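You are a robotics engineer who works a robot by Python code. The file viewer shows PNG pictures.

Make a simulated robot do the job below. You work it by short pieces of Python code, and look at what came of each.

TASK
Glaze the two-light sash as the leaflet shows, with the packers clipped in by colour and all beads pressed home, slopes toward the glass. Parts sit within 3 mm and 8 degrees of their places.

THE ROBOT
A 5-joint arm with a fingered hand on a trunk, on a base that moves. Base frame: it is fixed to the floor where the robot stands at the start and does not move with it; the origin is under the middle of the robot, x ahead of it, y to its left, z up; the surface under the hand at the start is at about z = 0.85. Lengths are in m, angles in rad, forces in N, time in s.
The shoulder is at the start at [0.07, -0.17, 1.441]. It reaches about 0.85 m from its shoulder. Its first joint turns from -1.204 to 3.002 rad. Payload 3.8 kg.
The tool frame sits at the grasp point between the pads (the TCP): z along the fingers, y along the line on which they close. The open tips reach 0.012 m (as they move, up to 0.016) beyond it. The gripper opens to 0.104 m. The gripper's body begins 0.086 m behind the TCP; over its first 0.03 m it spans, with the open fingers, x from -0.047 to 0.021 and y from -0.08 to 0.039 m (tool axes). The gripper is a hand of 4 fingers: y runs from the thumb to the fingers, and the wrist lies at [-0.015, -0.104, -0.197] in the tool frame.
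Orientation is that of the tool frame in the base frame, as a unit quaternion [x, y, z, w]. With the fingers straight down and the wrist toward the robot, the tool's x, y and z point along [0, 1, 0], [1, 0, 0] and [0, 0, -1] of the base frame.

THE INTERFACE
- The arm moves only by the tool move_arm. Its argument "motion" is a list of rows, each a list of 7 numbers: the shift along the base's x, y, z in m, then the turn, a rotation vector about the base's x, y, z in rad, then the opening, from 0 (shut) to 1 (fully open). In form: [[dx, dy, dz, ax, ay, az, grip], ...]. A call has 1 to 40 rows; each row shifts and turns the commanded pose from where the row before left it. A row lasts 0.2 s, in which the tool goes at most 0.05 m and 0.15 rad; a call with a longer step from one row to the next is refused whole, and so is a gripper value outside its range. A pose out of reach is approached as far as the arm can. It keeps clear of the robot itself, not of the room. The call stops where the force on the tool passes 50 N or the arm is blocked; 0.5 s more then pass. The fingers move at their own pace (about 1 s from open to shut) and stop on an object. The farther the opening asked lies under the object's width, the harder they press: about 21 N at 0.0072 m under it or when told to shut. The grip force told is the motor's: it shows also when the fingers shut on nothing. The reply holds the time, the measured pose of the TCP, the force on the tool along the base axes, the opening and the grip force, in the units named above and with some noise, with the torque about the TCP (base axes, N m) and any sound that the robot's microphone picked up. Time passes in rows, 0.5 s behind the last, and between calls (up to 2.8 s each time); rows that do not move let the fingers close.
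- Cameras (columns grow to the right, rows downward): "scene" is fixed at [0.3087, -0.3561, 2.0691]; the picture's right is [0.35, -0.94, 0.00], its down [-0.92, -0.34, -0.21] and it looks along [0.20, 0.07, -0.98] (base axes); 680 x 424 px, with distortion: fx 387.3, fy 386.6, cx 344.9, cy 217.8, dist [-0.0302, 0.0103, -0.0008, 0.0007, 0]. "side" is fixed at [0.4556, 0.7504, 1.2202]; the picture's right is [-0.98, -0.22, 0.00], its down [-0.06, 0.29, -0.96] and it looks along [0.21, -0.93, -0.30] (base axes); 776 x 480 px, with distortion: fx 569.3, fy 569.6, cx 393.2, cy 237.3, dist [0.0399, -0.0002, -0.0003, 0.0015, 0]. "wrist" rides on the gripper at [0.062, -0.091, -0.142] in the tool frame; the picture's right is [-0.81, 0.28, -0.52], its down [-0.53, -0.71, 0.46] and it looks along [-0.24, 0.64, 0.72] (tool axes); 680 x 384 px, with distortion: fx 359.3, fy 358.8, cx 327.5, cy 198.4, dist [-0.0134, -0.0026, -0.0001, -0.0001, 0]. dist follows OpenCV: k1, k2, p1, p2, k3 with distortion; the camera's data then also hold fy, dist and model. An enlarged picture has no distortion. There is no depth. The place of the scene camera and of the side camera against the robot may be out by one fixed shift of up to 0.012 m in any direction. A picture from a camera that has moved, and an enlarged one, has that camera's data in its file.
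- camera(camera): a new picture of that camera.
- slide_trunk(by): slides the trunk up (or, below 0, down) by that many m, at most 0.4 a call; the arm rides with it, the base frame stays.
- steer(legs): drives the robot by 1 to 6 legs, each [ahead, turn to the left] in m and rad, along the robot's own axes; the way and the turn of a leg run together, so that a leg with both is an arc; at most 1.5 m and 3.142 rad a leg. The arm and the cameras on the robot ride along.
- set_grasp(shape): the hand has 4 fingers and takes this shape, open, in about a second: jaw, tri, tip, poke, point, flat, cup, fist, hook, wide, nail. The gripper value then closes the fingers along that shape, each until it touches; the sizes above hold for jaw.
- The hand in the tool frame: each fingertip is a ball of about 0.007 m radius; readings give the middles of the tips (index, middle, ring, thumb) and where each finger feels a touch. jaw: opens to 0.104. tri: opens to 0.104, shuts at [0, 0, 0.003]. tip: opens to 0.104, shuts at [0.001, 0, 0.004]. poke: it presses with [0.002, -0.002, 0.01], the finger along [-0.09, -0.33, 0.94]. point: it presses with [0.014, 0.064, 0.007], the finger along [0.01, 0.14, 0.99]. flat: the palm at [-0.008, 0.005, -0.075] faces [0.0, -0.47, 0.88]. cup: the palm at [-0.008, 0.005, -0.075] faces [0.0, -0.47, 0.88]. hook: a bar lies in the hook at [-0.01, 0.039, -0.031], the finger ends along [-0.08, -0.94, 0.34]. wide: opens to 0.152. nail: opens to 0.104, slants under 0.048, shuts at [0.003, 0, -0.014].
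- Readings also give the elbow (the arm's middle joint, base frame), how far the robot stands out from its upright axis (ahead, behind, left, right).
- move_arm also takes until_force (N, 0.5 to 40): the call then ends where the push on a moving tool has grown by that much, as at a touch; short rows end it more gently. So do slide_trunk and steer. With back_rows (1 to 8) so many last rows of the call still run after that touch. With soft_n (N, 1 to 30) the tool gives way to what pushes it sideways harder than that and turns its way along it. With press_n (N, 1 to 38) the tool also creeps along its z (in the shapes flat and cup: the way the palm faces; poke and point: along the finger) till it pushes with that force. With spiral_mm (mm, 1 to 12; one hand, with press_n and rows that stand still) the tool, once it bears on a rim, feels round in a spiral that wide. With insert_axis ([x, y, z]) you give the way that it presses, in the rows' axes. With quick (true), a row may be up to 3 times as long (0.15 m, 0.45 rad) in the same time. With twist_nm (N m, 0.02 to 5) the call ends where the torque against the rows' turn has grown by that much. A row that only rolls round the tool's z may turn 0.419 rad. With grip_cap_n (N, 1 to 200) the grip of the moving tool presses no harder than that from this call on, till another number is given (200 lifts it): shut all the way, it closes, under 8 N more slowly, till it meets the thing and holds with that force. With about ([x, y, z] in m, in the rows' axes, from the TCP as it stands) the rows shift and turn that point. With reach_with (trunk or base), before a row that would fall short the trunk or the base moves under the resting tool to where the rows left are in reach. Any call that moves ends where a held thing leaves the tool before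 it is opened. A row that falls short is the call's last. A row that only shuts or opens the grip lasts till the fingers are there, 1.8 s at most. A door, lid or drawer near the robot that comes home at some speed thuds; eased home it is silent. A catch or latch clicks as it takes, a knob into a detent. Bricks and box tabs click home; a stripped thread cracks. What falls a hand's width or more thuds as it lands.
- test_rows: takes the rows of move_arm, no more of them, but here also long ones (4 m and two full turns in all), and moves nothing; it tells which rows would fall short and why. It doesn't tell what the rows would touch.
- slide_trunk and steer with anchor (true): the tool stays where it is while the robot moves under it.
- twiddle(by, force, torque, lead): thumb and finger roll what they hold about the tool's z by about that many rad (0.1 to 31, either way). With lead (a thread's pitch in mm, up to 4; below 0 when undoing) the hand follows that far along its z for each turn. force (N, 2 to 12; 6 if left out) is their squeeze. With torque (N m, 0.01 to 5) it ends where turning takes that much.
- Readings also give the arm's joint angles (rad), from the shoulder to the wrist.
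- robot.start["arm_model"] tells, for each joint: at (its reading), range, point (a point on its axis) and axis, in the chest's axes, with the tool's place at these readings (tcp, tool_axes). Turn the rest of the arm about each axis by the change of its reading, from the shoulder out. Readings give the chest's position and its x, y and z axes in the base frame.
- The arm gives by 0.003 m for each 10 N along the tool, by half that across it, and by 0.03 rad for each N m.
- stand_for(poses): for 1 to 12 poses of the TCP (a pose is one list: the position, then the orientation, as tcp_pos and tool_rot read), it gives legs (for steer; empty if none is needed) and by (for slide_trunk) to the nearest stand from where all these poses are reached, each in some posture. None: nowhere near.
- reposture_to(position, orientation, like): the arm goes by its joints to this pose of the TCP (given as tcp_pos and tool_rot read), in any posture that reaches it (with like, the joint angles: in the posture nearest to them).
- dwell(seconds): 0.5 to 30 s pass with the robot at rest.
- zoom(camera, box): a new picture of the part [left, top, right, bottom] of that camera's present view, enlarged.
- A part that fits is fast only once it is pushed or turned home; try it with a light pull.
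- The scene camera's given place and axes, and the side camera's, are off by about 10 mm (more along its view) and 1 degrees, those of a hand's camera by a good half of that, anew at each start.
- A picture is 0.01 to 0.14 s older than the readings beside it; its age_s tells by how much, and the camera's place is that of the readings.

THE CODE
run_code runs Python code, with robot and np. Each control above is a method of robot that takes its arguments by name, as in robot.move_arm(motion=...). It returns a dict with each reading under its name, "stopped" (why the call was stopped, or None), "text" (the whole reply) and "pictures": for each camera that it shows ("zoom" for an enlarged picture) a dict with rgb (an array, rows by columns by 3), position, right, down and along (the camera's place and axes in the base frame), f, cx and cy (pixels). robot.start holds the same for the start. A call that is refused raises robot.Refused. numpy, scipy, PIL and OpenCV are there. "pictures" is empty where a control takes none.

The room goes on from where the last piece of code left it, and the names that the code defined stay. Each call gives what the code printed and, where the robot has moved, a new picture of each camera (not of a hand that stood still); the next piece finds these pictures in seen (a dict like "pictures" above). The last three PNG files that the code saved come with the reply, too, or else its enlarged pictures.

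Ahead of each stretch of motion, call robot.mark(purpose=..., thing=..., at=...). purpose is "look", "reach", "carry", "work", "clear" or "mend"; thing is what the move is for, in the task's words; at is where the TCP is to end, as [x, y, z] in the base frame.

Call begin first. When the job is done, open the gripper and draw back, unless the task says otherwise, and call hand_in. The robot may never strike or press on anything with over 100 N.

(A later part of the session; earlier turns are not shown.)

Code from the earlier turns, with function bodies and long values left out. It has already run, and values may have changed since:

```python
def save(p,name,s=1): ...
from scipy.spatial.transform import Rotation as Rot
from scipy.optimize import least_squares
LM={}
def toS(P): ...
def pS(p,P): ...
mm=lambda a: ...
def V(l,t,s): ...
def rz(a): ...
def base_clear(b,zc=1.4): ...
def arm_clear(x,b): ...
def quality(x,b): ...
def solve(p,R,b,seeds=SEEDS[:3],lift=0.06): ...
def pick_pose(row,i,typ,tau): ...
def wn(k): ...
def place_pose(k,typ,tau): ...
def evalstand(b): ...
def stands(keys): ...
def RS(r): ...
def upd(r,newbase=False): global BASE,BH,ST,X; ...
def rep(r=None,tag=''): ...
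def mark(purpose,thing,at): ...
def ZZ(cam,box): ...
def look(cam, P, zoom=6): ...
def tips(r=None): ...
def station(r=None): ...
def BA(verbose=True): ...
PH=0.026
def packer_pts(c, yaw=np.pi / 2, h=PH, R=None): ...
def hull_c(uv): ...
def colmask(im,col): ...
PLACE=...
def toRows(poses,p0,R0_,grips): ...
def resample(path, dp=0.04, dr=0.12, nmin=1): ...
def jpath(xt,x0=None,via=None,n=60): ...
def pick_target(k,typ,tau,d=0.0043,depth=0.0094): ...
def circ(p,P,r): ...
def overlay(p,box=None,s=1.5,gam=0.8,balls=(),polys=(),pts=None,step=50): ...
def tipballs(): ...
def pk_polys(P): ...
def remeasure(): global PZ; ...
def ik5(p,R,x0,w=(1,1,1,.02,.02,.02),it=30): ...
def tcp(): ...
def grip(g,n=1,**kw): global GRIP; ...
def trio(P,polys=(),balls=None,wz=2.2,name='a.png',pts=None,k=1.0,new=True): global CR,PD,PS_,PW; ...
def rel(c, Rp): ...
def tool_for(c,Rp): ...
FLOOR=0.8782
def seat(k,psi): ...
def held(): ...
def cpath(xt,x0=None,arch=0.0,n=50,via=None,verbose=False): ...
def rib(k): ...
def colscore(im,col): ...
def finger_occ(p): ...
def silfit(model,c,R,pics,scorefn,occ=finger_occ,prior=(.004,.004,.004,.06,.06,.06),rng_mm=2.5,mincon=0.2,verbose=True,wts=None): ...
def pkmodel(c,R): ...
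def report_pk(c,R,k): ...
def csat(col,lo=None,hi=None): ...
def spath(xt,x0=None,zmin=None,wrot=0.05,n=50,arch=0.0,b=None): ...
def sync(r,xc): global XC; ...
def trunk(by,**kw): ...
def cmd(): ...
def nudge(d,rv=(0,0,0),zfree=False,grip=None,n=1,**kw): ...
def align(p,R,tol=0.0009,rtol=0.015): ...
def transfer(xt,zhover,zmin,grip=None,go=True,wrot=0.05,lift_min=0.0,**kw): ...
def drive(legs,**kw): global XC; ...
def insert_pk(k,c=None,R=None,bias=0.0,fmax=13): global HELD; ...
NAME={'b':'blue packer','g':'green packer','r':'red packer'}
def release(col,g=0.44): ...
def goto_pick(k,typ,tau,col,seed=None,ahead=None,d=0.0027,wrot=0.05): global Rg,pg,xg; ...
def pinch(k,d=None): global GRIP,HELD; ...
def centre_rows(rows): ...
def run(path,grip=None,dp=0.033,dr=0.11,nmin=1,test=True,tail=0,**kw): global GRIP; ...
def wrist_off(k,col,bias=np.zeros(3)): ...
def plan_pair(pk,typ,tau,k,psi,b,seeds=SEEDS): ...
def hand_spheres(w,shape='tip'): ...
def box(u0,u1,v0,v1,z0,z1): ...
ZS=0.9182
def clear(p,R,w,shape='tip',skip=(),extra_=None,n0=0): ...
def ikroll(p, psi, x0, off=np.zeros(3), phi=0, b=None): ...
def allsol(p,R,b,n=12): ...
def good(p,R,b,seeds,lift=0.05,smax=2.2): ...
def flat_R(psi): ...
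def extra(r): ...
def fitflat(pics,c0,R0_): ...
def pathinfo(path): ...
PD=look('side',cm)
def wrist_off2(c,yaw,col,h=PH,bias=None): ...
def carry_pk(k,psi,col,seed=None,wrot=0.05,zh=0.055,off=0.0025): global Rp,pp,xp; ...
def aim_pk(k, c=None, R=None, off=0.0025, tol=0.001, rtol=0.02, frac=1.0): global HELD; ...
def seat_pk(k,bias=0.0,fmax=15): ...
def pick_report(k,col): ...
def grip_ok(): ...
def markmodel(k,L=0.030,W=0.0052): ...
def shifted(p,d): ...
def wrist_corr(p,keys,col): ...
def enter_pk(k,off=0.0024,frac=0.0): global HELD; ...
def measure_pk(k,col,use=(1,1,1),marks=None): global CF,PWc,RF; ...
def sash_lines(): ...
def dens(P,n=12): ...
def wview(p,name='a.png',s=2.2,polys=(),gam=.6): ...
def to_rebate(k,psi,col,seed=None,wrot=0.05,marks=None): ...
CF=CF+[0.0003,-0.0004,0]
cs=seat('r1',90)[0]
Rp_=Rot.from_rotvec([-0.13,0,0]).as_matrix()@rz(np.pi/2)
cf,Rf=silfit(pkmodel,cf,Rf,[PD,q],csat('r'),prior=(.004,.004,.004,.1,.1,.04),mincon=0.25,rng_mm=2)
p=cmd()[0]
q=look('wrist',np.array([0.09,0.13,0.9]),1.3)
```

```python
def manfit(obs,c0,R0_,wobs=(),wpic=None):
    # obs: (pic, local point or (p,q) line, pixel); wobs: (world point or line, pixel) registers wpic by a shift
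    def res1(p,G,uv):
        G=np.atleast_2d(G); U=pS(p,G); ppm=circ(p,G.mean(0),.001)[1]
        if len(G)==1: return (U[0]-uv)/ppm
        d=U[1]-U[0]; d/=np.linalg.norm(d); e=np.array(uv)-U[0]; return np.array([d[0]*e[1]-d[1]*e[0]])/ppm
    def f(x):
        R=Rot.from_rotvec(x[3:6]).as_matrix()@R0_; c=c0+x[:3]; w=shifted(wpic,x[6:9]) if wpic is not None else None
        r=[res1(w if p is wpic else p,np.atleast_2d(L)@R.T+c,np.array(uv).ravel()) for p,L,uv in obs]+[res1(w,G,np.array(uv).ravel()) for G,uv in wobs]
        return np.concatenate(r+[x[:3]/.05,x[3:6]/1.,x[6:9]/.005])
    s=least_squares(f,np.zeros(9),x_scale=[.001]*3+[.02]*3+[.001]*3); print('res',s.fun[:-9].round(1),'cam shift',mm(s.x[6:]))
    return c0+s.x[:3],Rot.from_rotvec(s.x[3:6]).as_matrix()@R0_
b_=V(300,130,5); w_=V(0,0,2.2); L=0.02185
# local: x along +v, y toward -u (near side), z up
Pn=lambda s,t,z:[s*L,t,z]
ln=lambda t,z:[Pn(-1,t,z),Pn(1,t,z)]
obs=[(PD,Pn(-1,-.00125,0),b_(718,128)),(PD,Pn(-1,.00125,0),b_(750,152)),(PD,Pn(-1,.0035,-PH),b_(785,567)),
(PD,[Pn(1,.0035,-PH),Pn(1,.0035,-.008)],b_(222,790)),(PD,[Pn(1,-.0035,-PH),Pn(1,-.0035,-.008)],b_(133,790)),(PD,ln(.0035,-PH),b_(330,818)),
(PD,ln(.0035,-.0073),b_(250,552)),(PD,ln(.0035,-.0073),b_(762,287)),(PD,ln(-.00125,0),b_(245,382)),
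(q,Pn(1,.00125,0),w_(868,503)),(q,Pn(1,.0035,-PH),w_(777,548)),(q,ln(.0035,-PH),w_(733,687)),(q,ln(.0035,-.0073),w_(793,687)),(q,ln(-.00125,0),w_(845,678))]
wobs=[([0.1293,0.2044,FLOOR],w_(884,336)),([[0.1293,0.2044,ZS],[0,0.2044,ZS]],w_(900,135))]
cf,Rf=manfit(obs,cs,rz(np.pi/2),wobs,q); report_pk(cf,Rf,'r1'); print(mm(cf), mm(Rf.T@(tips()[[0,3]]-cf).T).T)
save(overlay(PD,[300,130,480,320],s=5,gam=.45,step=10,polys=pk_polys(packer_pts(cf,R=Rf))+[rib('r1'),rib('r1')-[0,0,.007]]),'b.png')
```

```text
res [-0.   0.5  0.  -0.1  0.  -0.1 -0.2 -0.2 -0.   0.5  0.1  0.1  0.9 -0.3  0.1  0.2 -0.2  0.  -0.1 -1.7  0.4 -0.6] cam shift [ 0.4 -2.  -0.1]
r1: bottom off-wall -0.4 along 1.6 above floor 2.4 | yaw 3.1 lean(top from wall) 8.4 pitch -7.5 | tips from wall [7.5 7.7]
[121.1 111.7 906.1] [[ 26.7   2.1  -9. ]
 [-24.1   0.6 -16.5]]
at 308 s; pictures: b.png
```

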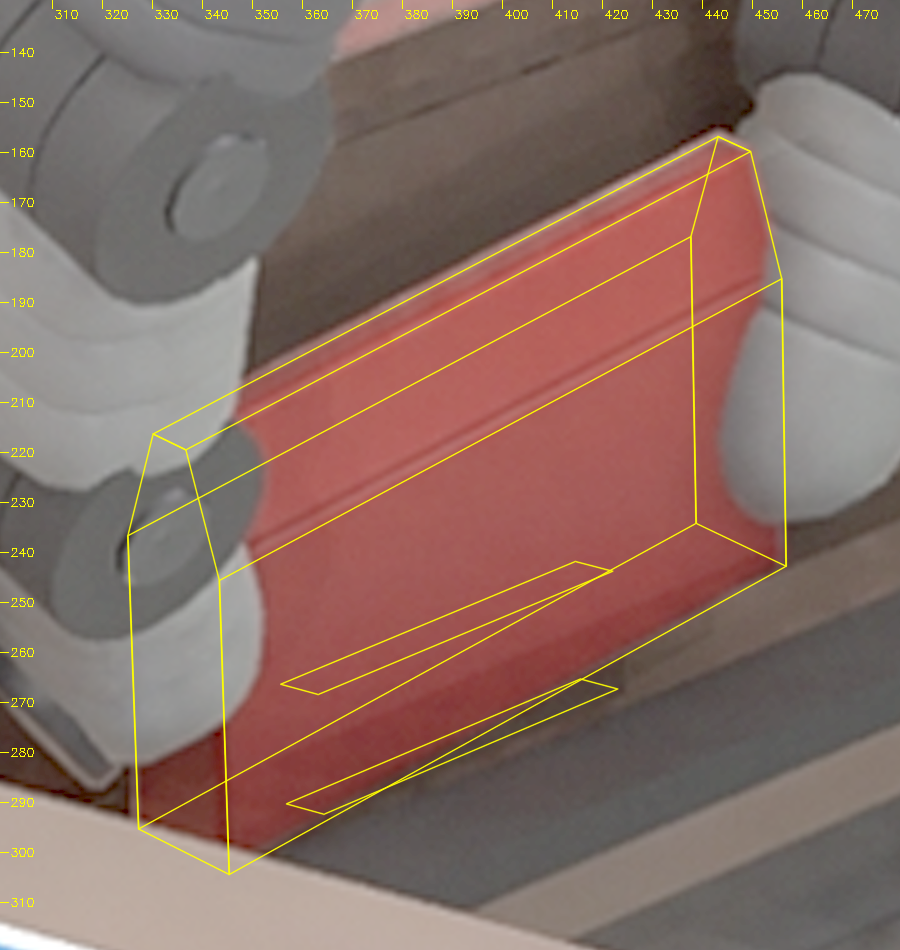

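```python
r=grip(0.48); rep()
trio(cs-[0,0,.015],polys=pk_polys(packer_pts(cs))+[rib('r1')],k=0.9)
```

```text
t 309.7 tcp [122.2 110.6 895.6] fk [120.9 109.3 895.1] F [-2.1 -0.7 -0.6] w 0.0541 g 6.5 zc 1.2613  {'touch': [[-0.005, 0.0375, 0.0101], None, None, [-0.0044, -0.0366, 0.0091]]}
at 310 s; pictures: scene, wrist, side, a.png
```

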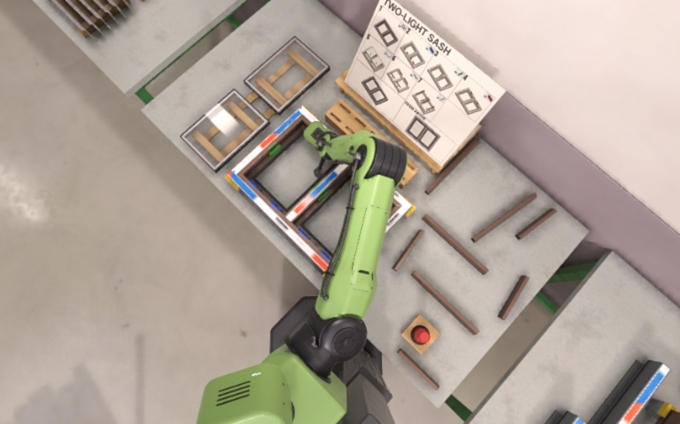

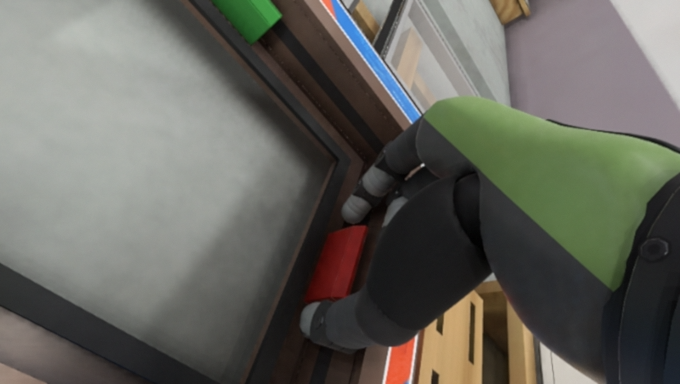

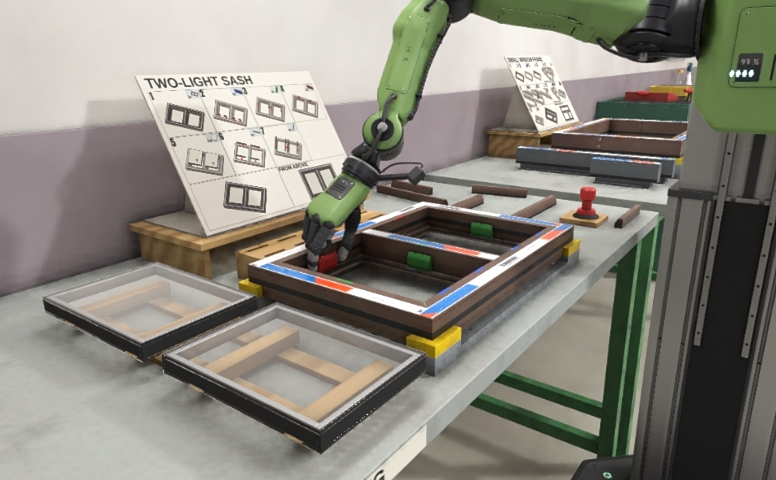

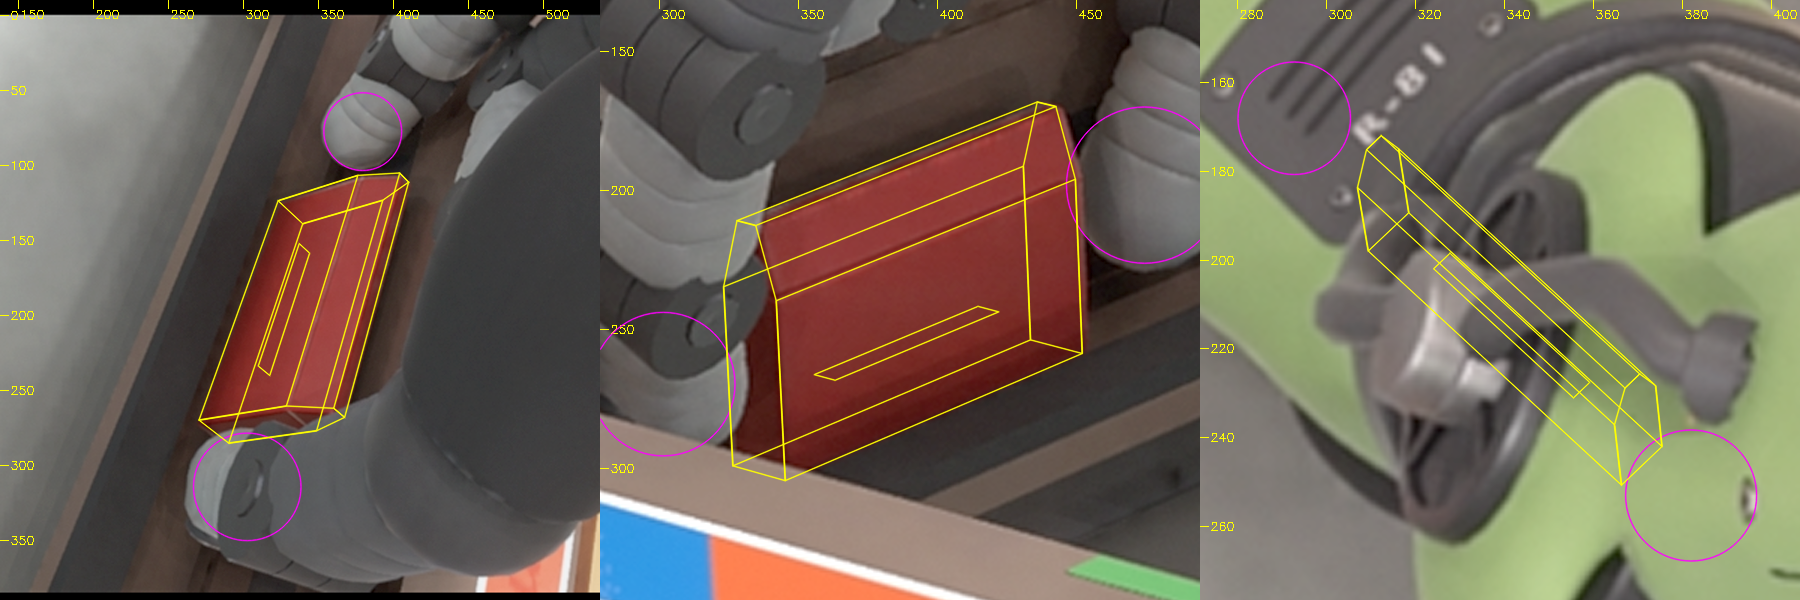

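```python
mark('work','red packer',tcp()-[0,0,0.001])
r=grip(0.31); rep()
if 'snap' not in r['text']:
    r=trunk(-0.005,until_force=12); rep()
trio(cs-[0,0,.015],polys=pk_polys(packer_pts(cs))+[rib('r1')],k=0.9)
```

```text
t 310.4 tcp [121.9 109.5 895.6] fk [122.1 109.9 895.3] F [-2.7 -0.5 -0.6] w 0.0393 g 21.0 zc 1.2611  {'touch': [[0.001, 0.0224, 0.0044], None, None, [0.0004, -0.0229, 0.0034]]}
   >> heard: snap
 t 311.4 tcp [120.4 110.2 894.2] fk [121.5 111.6 893.2] F [-3.4 -2.   8.8] w 0.0382 g 18.4 zc 1.2591  {'touch': [[-0.0016, 0.0224, 0.0041], None, None, [0.0007, -0.0234, 0.0027]], 'heard': 'snap'}
at 311 s; pictures: scene, wrist, side, a.png
```

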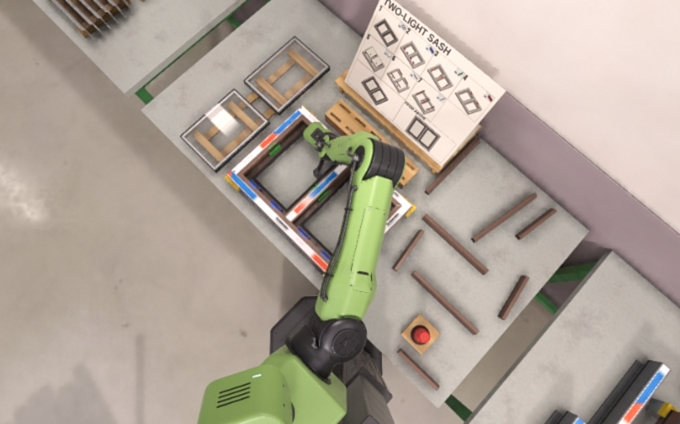

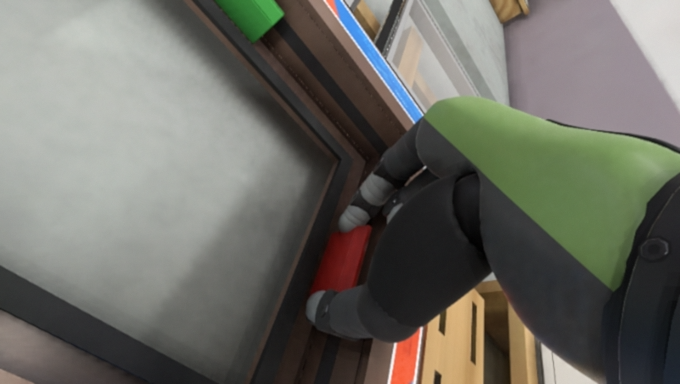

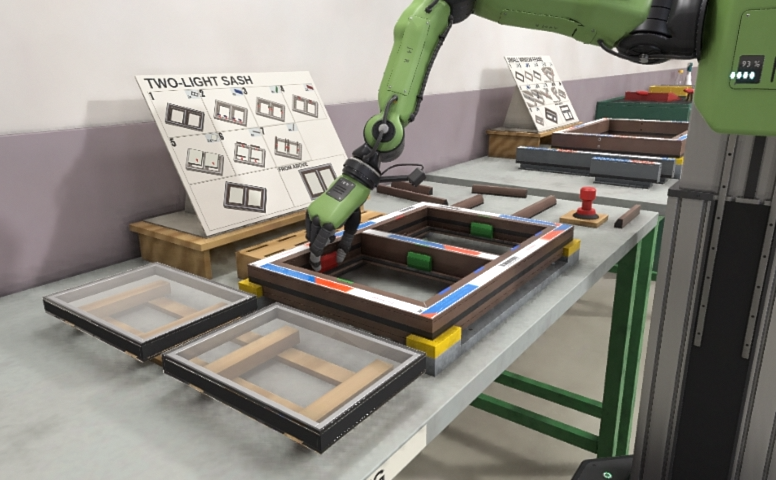

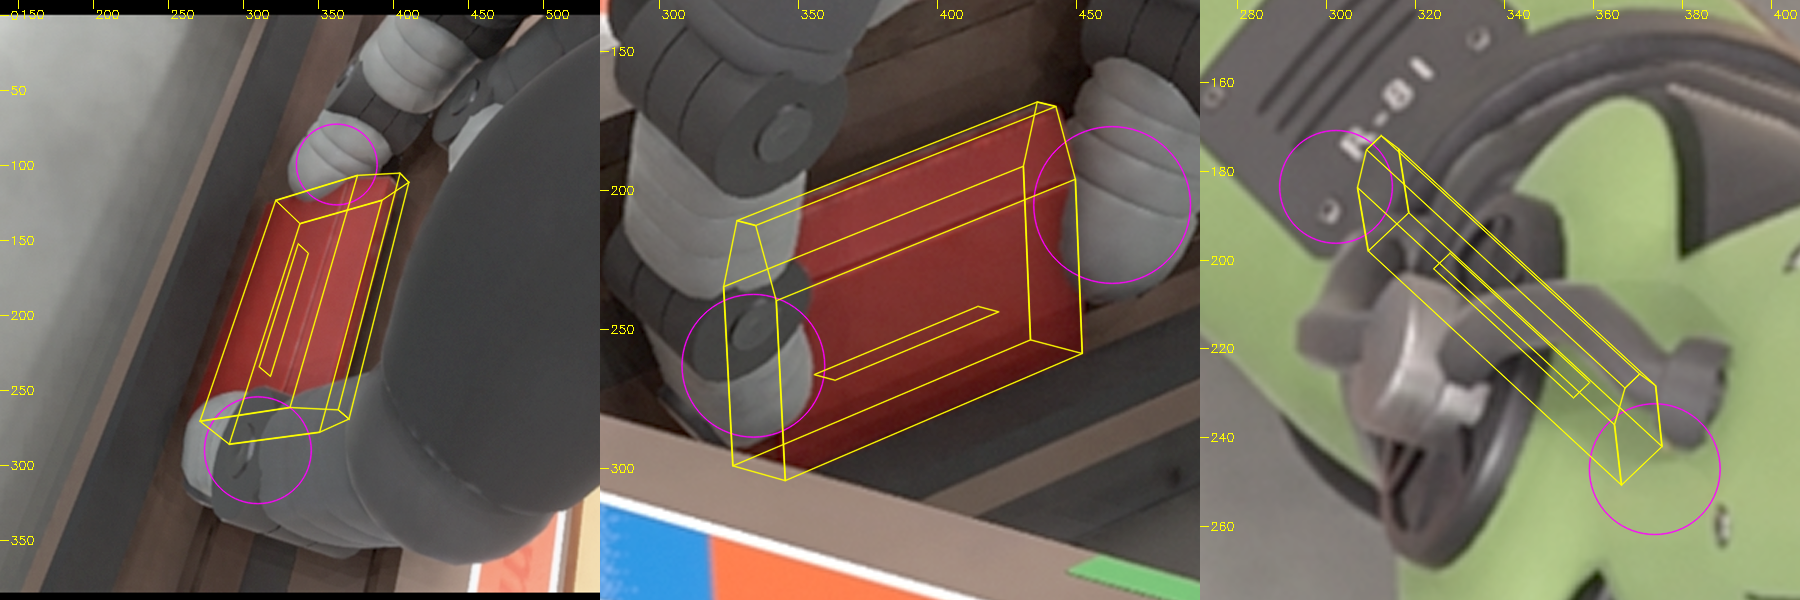

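```python
release('r',0.46); rep()
goto_pick('F3','M',16,'r',np.array([-0.88,1.46,1.26,0.09,1.28,1.36]),d=0.0023)
a,b,o=pick_report('F3','r')
```

```text
t 312.8 tcp [121.  110.9 891.3] fk [121.4 110.8 891.5] F [-2.4 -1.2  0.5] w 0.0478 g 0.1 zc 1.2582  {'touch': [[-0.0054, 0.0309, 0.0107], [-0.0143, 0.0239, -0.023], None, None]}
[-0.8785  1.4493  1.2571  0.0896  1.2762  1.3638] 1.885047628630436e-09 0.04558558278696971
lift 0.1412 {'zmin': 0.947, 'zmax': 1.033, 'end': [256.0, -70.0, 946.8], 'clear': 0.066, 'tilt': 16.0, 'jump': 0.016}
   band -1.0..3.5 mm
 t 317.4 tcp [258.9 -72.9 946.9] fk [258.2 -71.7 947.8] F [0.7 0.6 0.5] w 0.056 g 0.1 zc 1.3994  
aligned t 318.1 tcp [257.3 -70.8 946.6] fk [256.7 -69.9 947.4] F [-1.1  0.6  1.1] w 0.056 g 0.0 zc 1.3995  
 t 319.1 tcp [256.7 -69.9 912.2] fk [256.6 -69.8 912.6] F [-0.1  0.4 -0.1] w 0.056 g 0.0 zc 1.3647  
[[ -1.   36.1  -9.1]
 [ -1.9 -36.6  -7.7]]
tips minus packer top (wrist camera) [-1.8  0.5 -9. ] in tool [-3.9 -0.5 -4.1]
cmd [-1.8  0.1 -9.2] read [-1.6  0.1 -9. ] [[ -1.   36.1  -9.1]
 [ -1.9 -36.6  -7.7]]
at 319 s; pictures: scene, wrist, side, a.png
```

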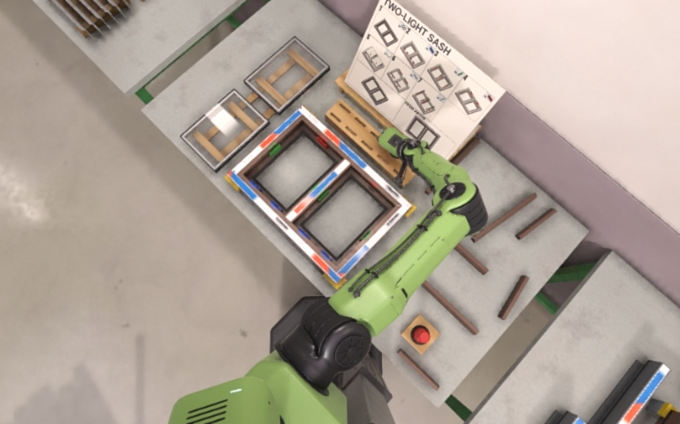

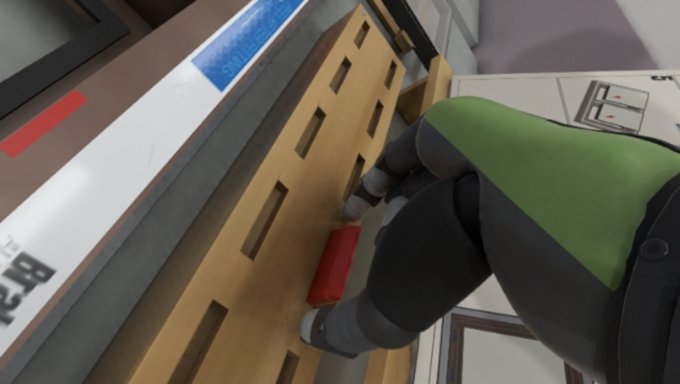

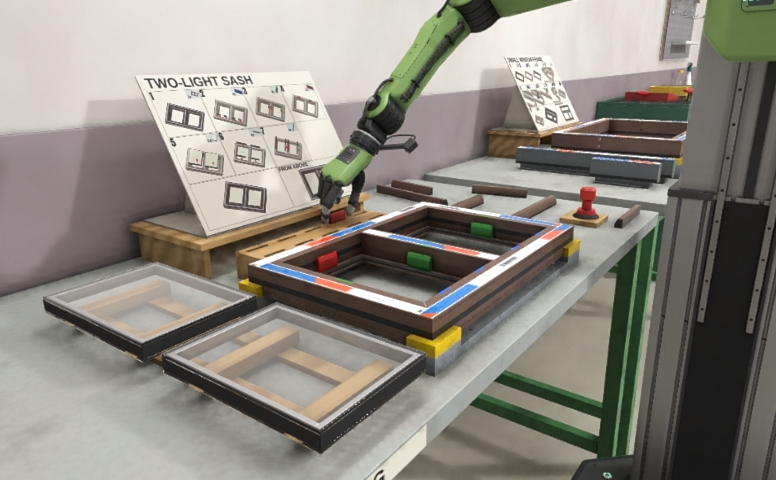

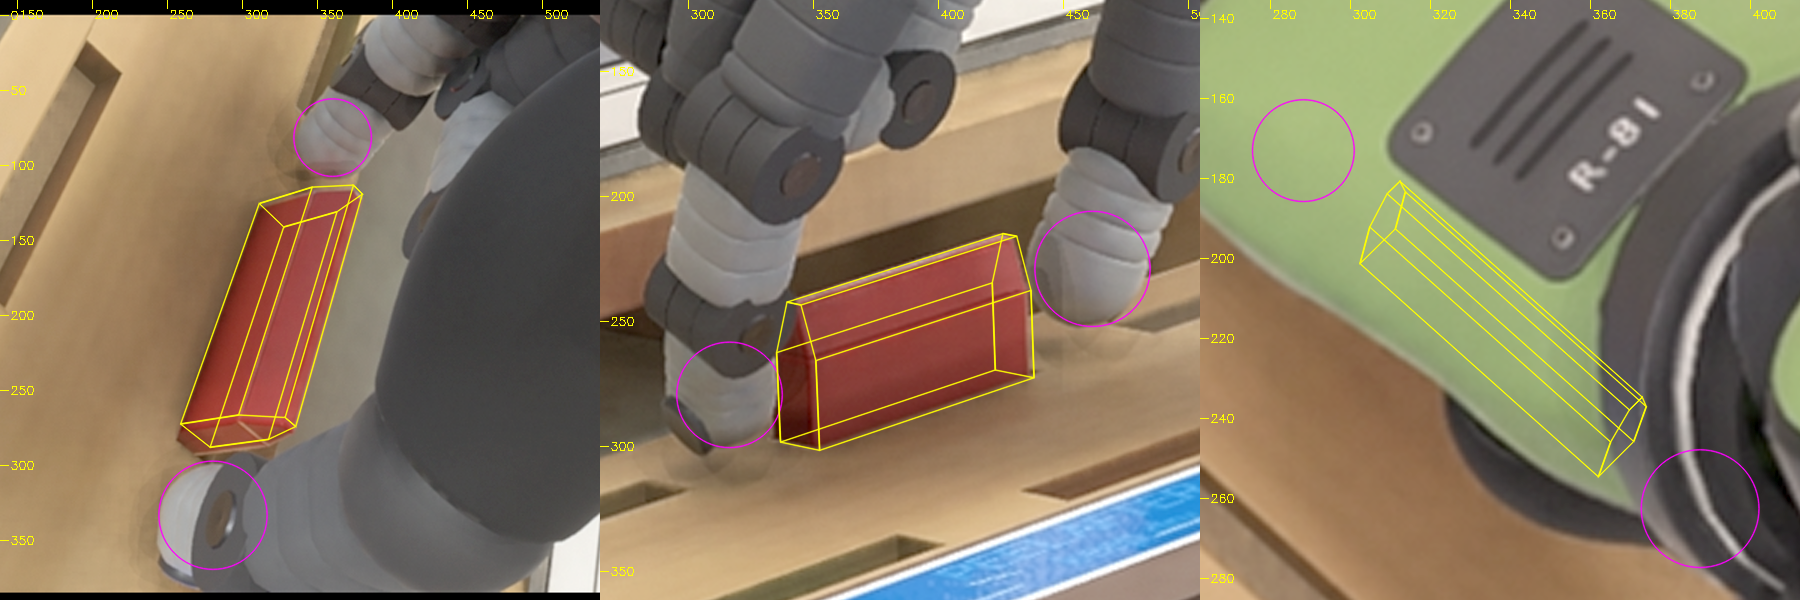

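```python
pinch('F3')
if grip_ok():
    to_rebate('r2',90,'r',np.array([-0.79,1.1,1.62,-0.3,0.92,1.43]))
    q,d=wrist_corr(look('wrist',np.array([0.06,-0.06,0.9]),1.1),['g3','g2'],'g')
    c,Rk=held(); CF2,RF2=silfit(pkmodel,c,Rk,[PD,q],csat('r'),prior=(.003,.003,.003,.012,.012,.02),mincon=0.3,rng_mm=2.8); report_pk(CF2,RF2,'r2')
    wview(q,'b.png',polys=sash_lines()+[rib('r2'),markmodel('g3',.028,.0046)(toS(LM['g3']),np.eye(3))]+pk_polys(packer_pts(CF2,R=RF2))+pk_polys(packer_pts(seat('g3',0)[0],yaw=0)))
else:
    c,Rk=held(); trio(c-[0,0,.005],polys=pk_polys(packer_pts(c,R=Rk,h=0.0197)))
```

```text
t 321.0 tcp [257.1 -69.9 911.9] fk [256.5 -70.6 912.1] F [ 0.5 -0.8  0.1] w 0.0363 g 16.0 zc 1.3649  {'touch': [[0.0007, 0.0221, 0.0039], None, None, [0.0003, -0.0225, 0.0033]]}
held [-3.8  0.1 -4.5]
grip ok True
[-0.7799  1.077   1.6182 -0.3093  0.8887  1.433 ] 2.78181459822949e-07
lift 0.1214 {'zmin': 0.951, 'zmax': 1.033, 'end': [119.2, -108.3, 951.5], 'clear': 0.106, 'tilt': 16.5, 'jump': 0.011}
   band -3.0..3.0 mm
 t 325.2 tcp [ 116.3 -110.6  949.5] fk [ 116.  -111.2  949.6] F [ 0.1  0.4 -0.5] w 0.037 g 17.2 zc 1.485  {'touch': [[0.0002, 0.0223, 0.0039], None, None, [0.0004, -0.0222, 0.0033]]}
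r2: bottom off-wall 6.2 along 2.6 above floor 50.7 | yaw 0.0 lean(top from wall) -0.4 pitch -0.2 | tips from wall [12.2 12.3]
fit d [ 0.6  1.1 -0. ] rot deg [ 0.2 -0.1  0.3] [('side', 43, 0.14), ('scene', 0, None), ('wrist', 28, 0.2)]
r2: bottom off-wall 5.6 along 1.4 above floor 50.7 | yaw -0.2 lean(top from wall) -0.3 pitch 0.0 | tips from wall [12.2 12.3]
fit d [-0.5 -2.7  0. ] rot deg [0. 0. 0.] [('wrist', 36, 0.24)]
fit d [-0.5 -1.8 -0. ] rot deg [ 0.  0. -0.] [('wrist', 26, 0.25)]
camera shift [0.5 2.3 0. ]
fit d [-0.4  2.5  0.4] rot deg [ 0.2 -0.2 -0. ] [('side', 43, 0.14), ('wrist', 36, 0.15)]
r2: bottom off-wall 6.5 along 0.1 above floor 51.1 | yaw 0.0 lean(top from wall) -0.2 pitch 0.0 | tips from wall [12.2 12.3]
at 325 s; pictures: scene, wrist, side, a.png, b.png
```

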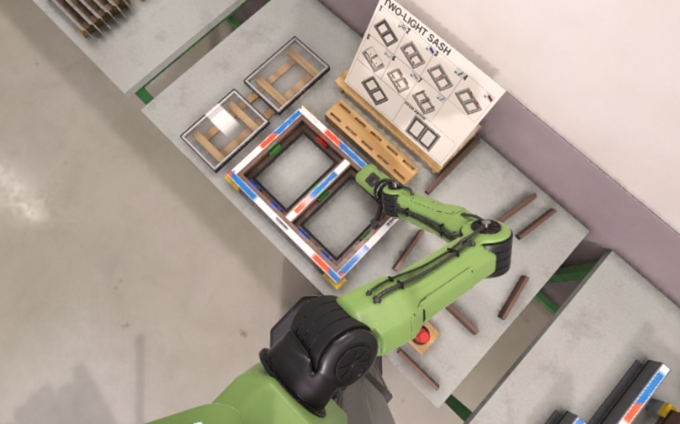

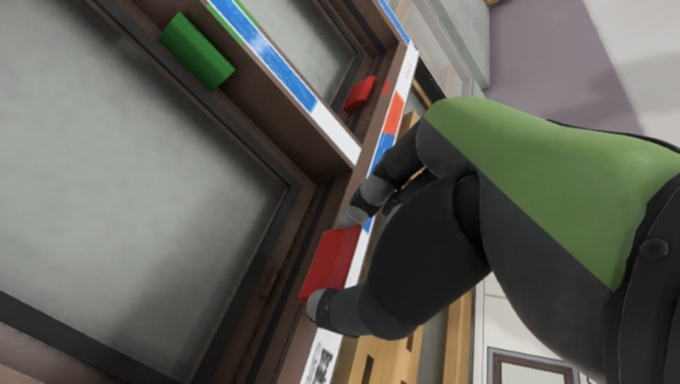

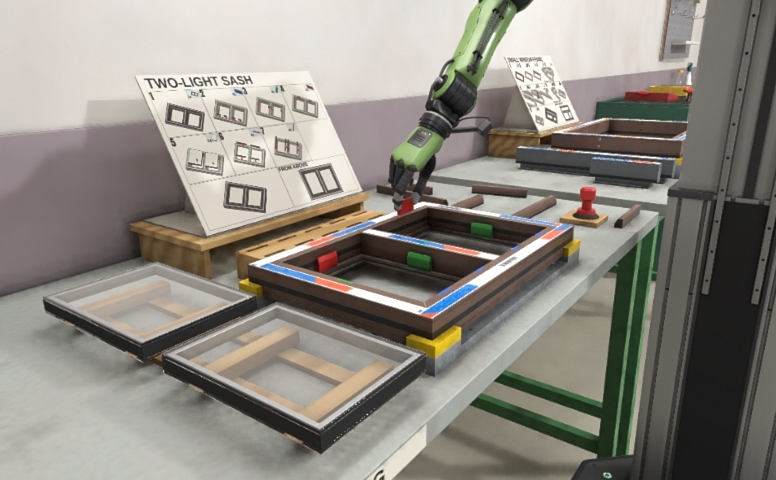

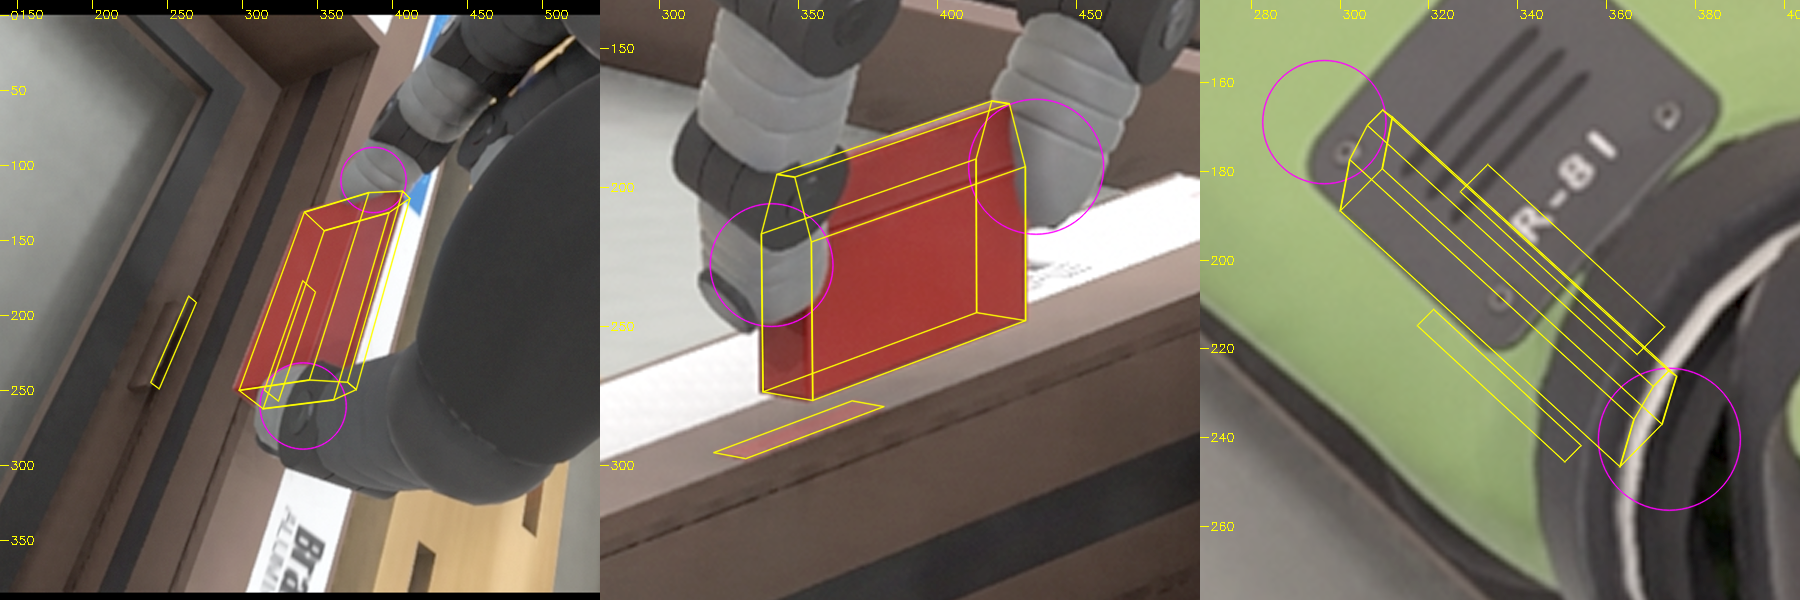

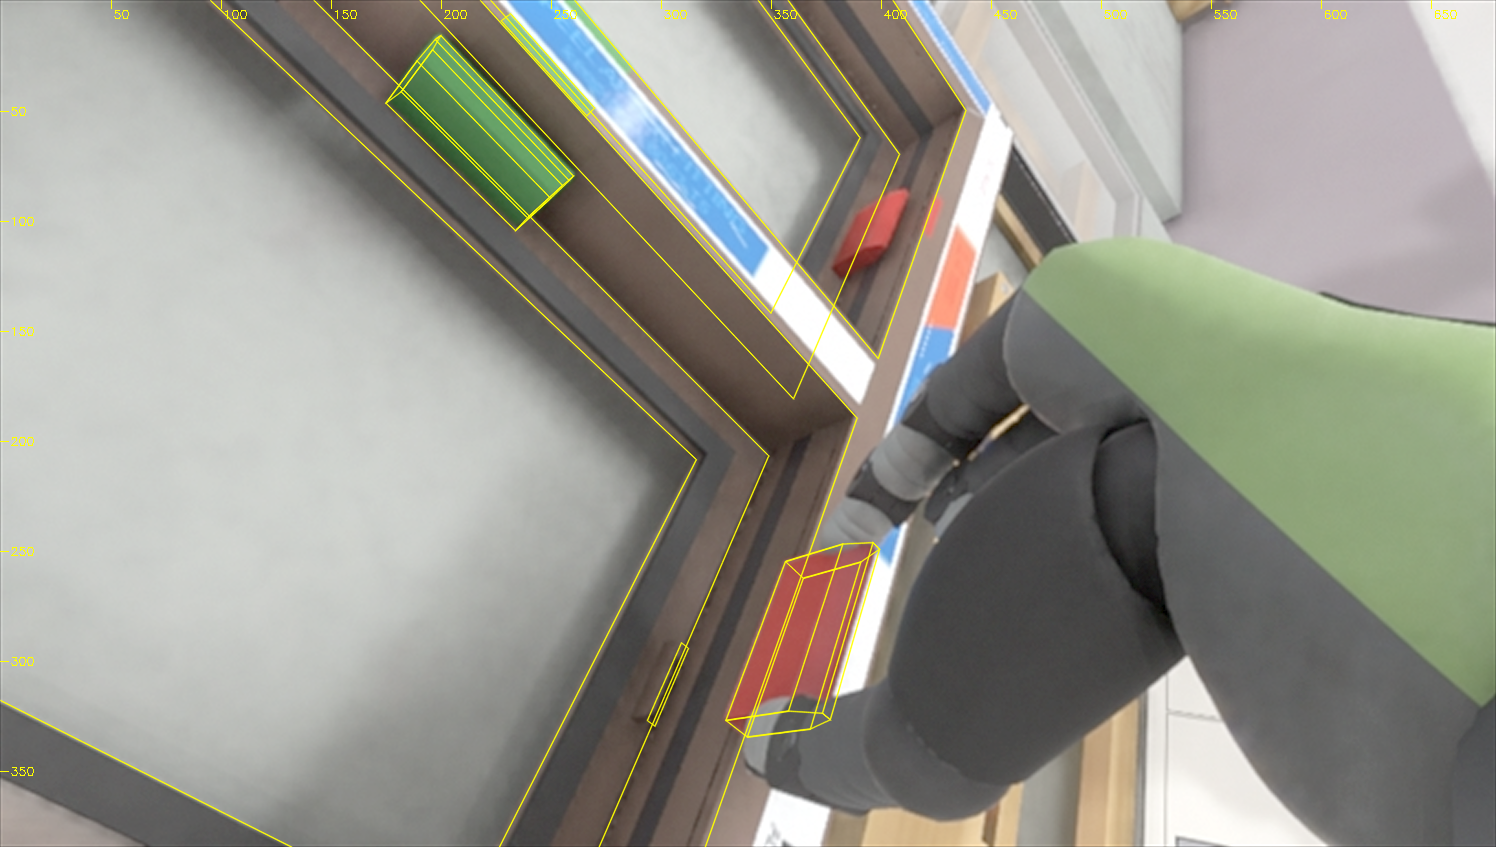

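```python
CF=(CF+CF2)/2
def shift_pk(k,bias=0.0):
    c,R=held(); pc,Rc=cmd(); c=c+0.5*(pc-tcp())*[1,1,0]; bot=c-R[:,2]*PH; d=np.r_[np.array(PLACE[k])+wn(k)*bias-bot[:2],0]
    mark('work',NAME[k[0]],tcp()+d+[0,0,FLOOR-bot[2]])
    if np.linalg.norm(d)>0.0006: nudge(d,zfree=True); rep(); report_pk(*held(),k)
if enter_pk('r2'): shift_pk('r2',0.0002)
c,Rk=held(); trio(c-[0,0,.015],polys=pk_polys(packer_pts(c,R=Rk))+[rib('r2')],k=0.9)
q=look('wrist',np.array([0.06,-0.06,0.9]),1.05)
wview(q,'b.png',polys=sash_lines()+[rib('r2'),markmodel('g3',.028,.0046)(toS(LM['g3']),np.eye(3))]+pk_polys(packer_pts(c,R=Rk))+pk_polys(packer_pts(seat('g3',0)[0],yaw=0)))
CF2,RF2=silfit(pkmodel,c,Rk,[PD],csat('r'),prior=(.002,.002,.002,.012,.012,.02),mincon=0.3,rng_mm=2.8); report_pk(CF2,RF2,'r2')
```

```text
t 328.3 tcp [ 116.3 -109.4  911.3] fk [ 117.  -111.3  911.1] F [0.  0.2 0.4] w 0.0374 g 17.7 zc 1.449  {'touch': [[0.0019, 0.0218, 0.0042], None, None, [-0.0004, -0.022, 0.003]]}
r2: bottom off-wall 5.4 along 0.1 above floor 12.6 | yaw -0.3 lean(top from wall) -0.0 pitch 0.3 | tips from wall [12.5 12.2]
 t 329.3 tcp [ 120.  -109.7  912.6] fk [ 120.4 -111.2  912.3] F [-0.5 -0.   0.4] w 0.0372 g 17.2 zc 1.4491  {'touch': [[0.0005, 0.0225, 0.0039], None, None, [-0.0001, -0.0212, 0.0028]]}
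r2: bottom off-wall 2.0 along 0.2 above floor 13.8 | yaw -0.2 lean(top from wall) -0.1 pitch 0.2 | tips from wall [8.3 8.7]
fit d [-0.7 -0.3 -1. ] rot deg [-0.  -0.2 -0.3] [('side', 42, 0.15)]
r2: bottom off-wall 2.6 along 0.6 above floor 12.8 | yaw 0.2 lean(top from wall) 0.1 pitch 0.1 | tips from wall [8.3 8.7]
at 329 s; pictures: scene, wrist, side, a.png, b.png
```

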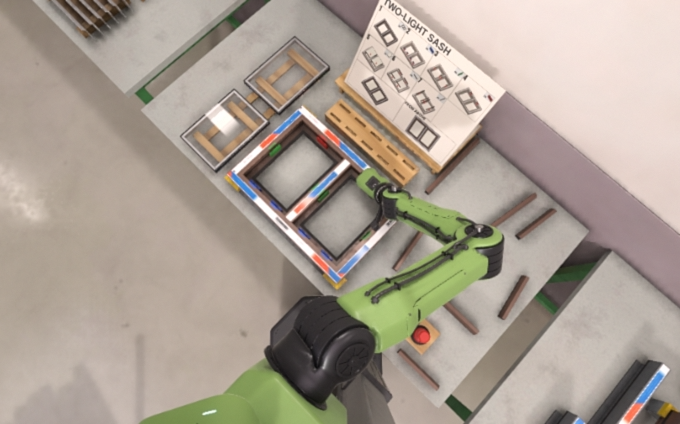

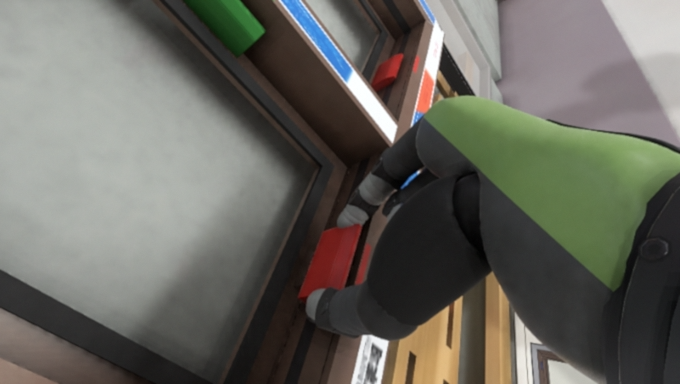

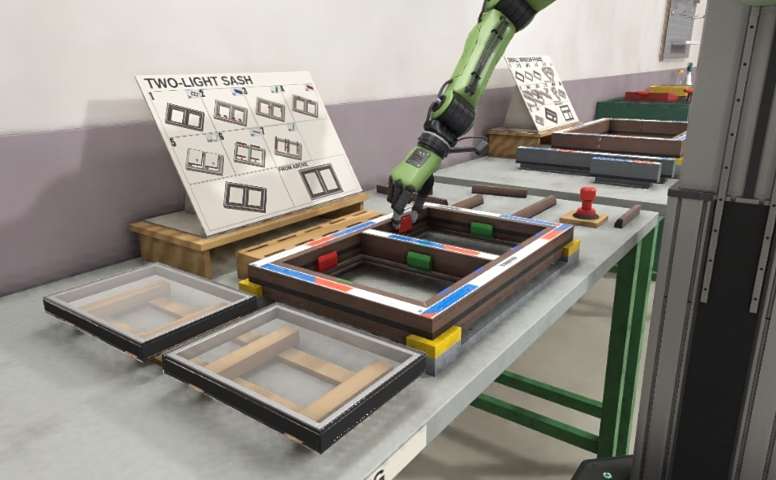

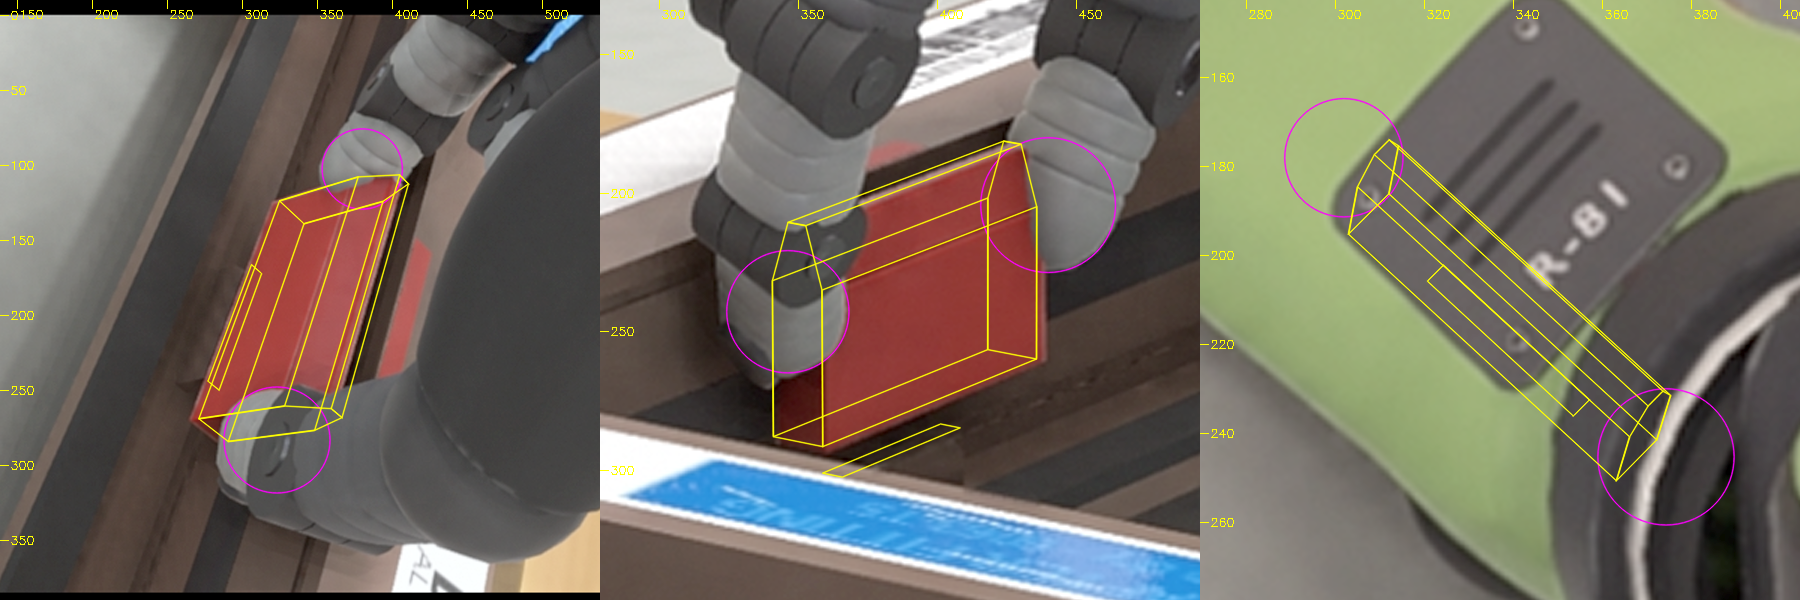

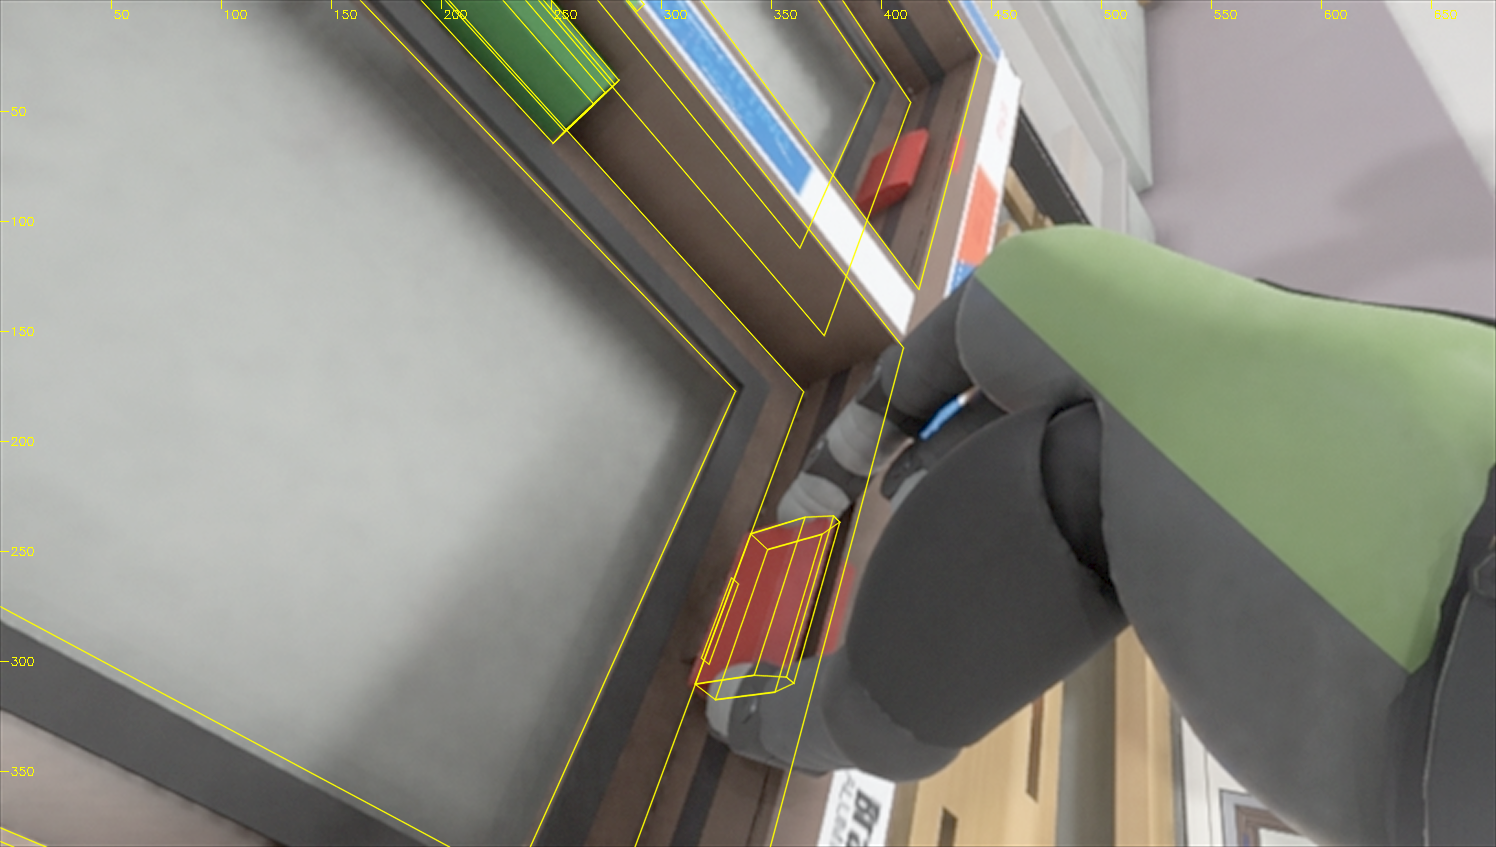

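```python
HELD=rel(CF2,RF2); nudge([0.0026,0.0004,0],zfree=True); rep(); report_pk(*held(),'r2')
h=held()[0][2]-PH-FLOOR
r=trunk(-(h+0.005),until_force=10); rep(); report_pk(*held(),'r2')
cs=seat('r2',90)[0]; trio(cs-[0,0,.015],polys=pk_polys(packer_pts(cs)),k=0.9)
```

```text
t 329.8 tcp [ 121.5 -109.3  913. ] fk [ 122.3 -110.1  912.9] F [-4.7 -0.4 -0.7] w 0.0371 g 17.4 zc 1.4489  {'touch': [[-0.0001, 0.0238, 0.0053], None, None, [0.0015, -0.0215, 0.0033]]}
r2: bottom off-wall 0.9 along -0.2 above floor 13.3 | yaw 0.0 lean(top from wall) -0.1 pitch 0.3 | tips from wall [7.7 8.6]
 t 331.4 tcp [ 120.5 -107.9  902.4] fk [ 120.4 -108.2  902.6] F [-0.5 -0.6  2. ] w 0.0374 g 17.6 zc 1.4322 the force on the tool changed by as much as was asked; the commanded pose is now the measured one {'touch': [[0.0004, 0.0222, 0.0041], None, None, [-0.0007, -0.0219, 0.0029]]}
r2: bottom off-wall 2.4 along -1.7 above floor 2.9 | yaw -0.0 lean(top from wall) -0.2 pitch -0.2 | tips from wall [7.6 9.7]
at 331 s; pictures: scene, wrist, side, a.png
```

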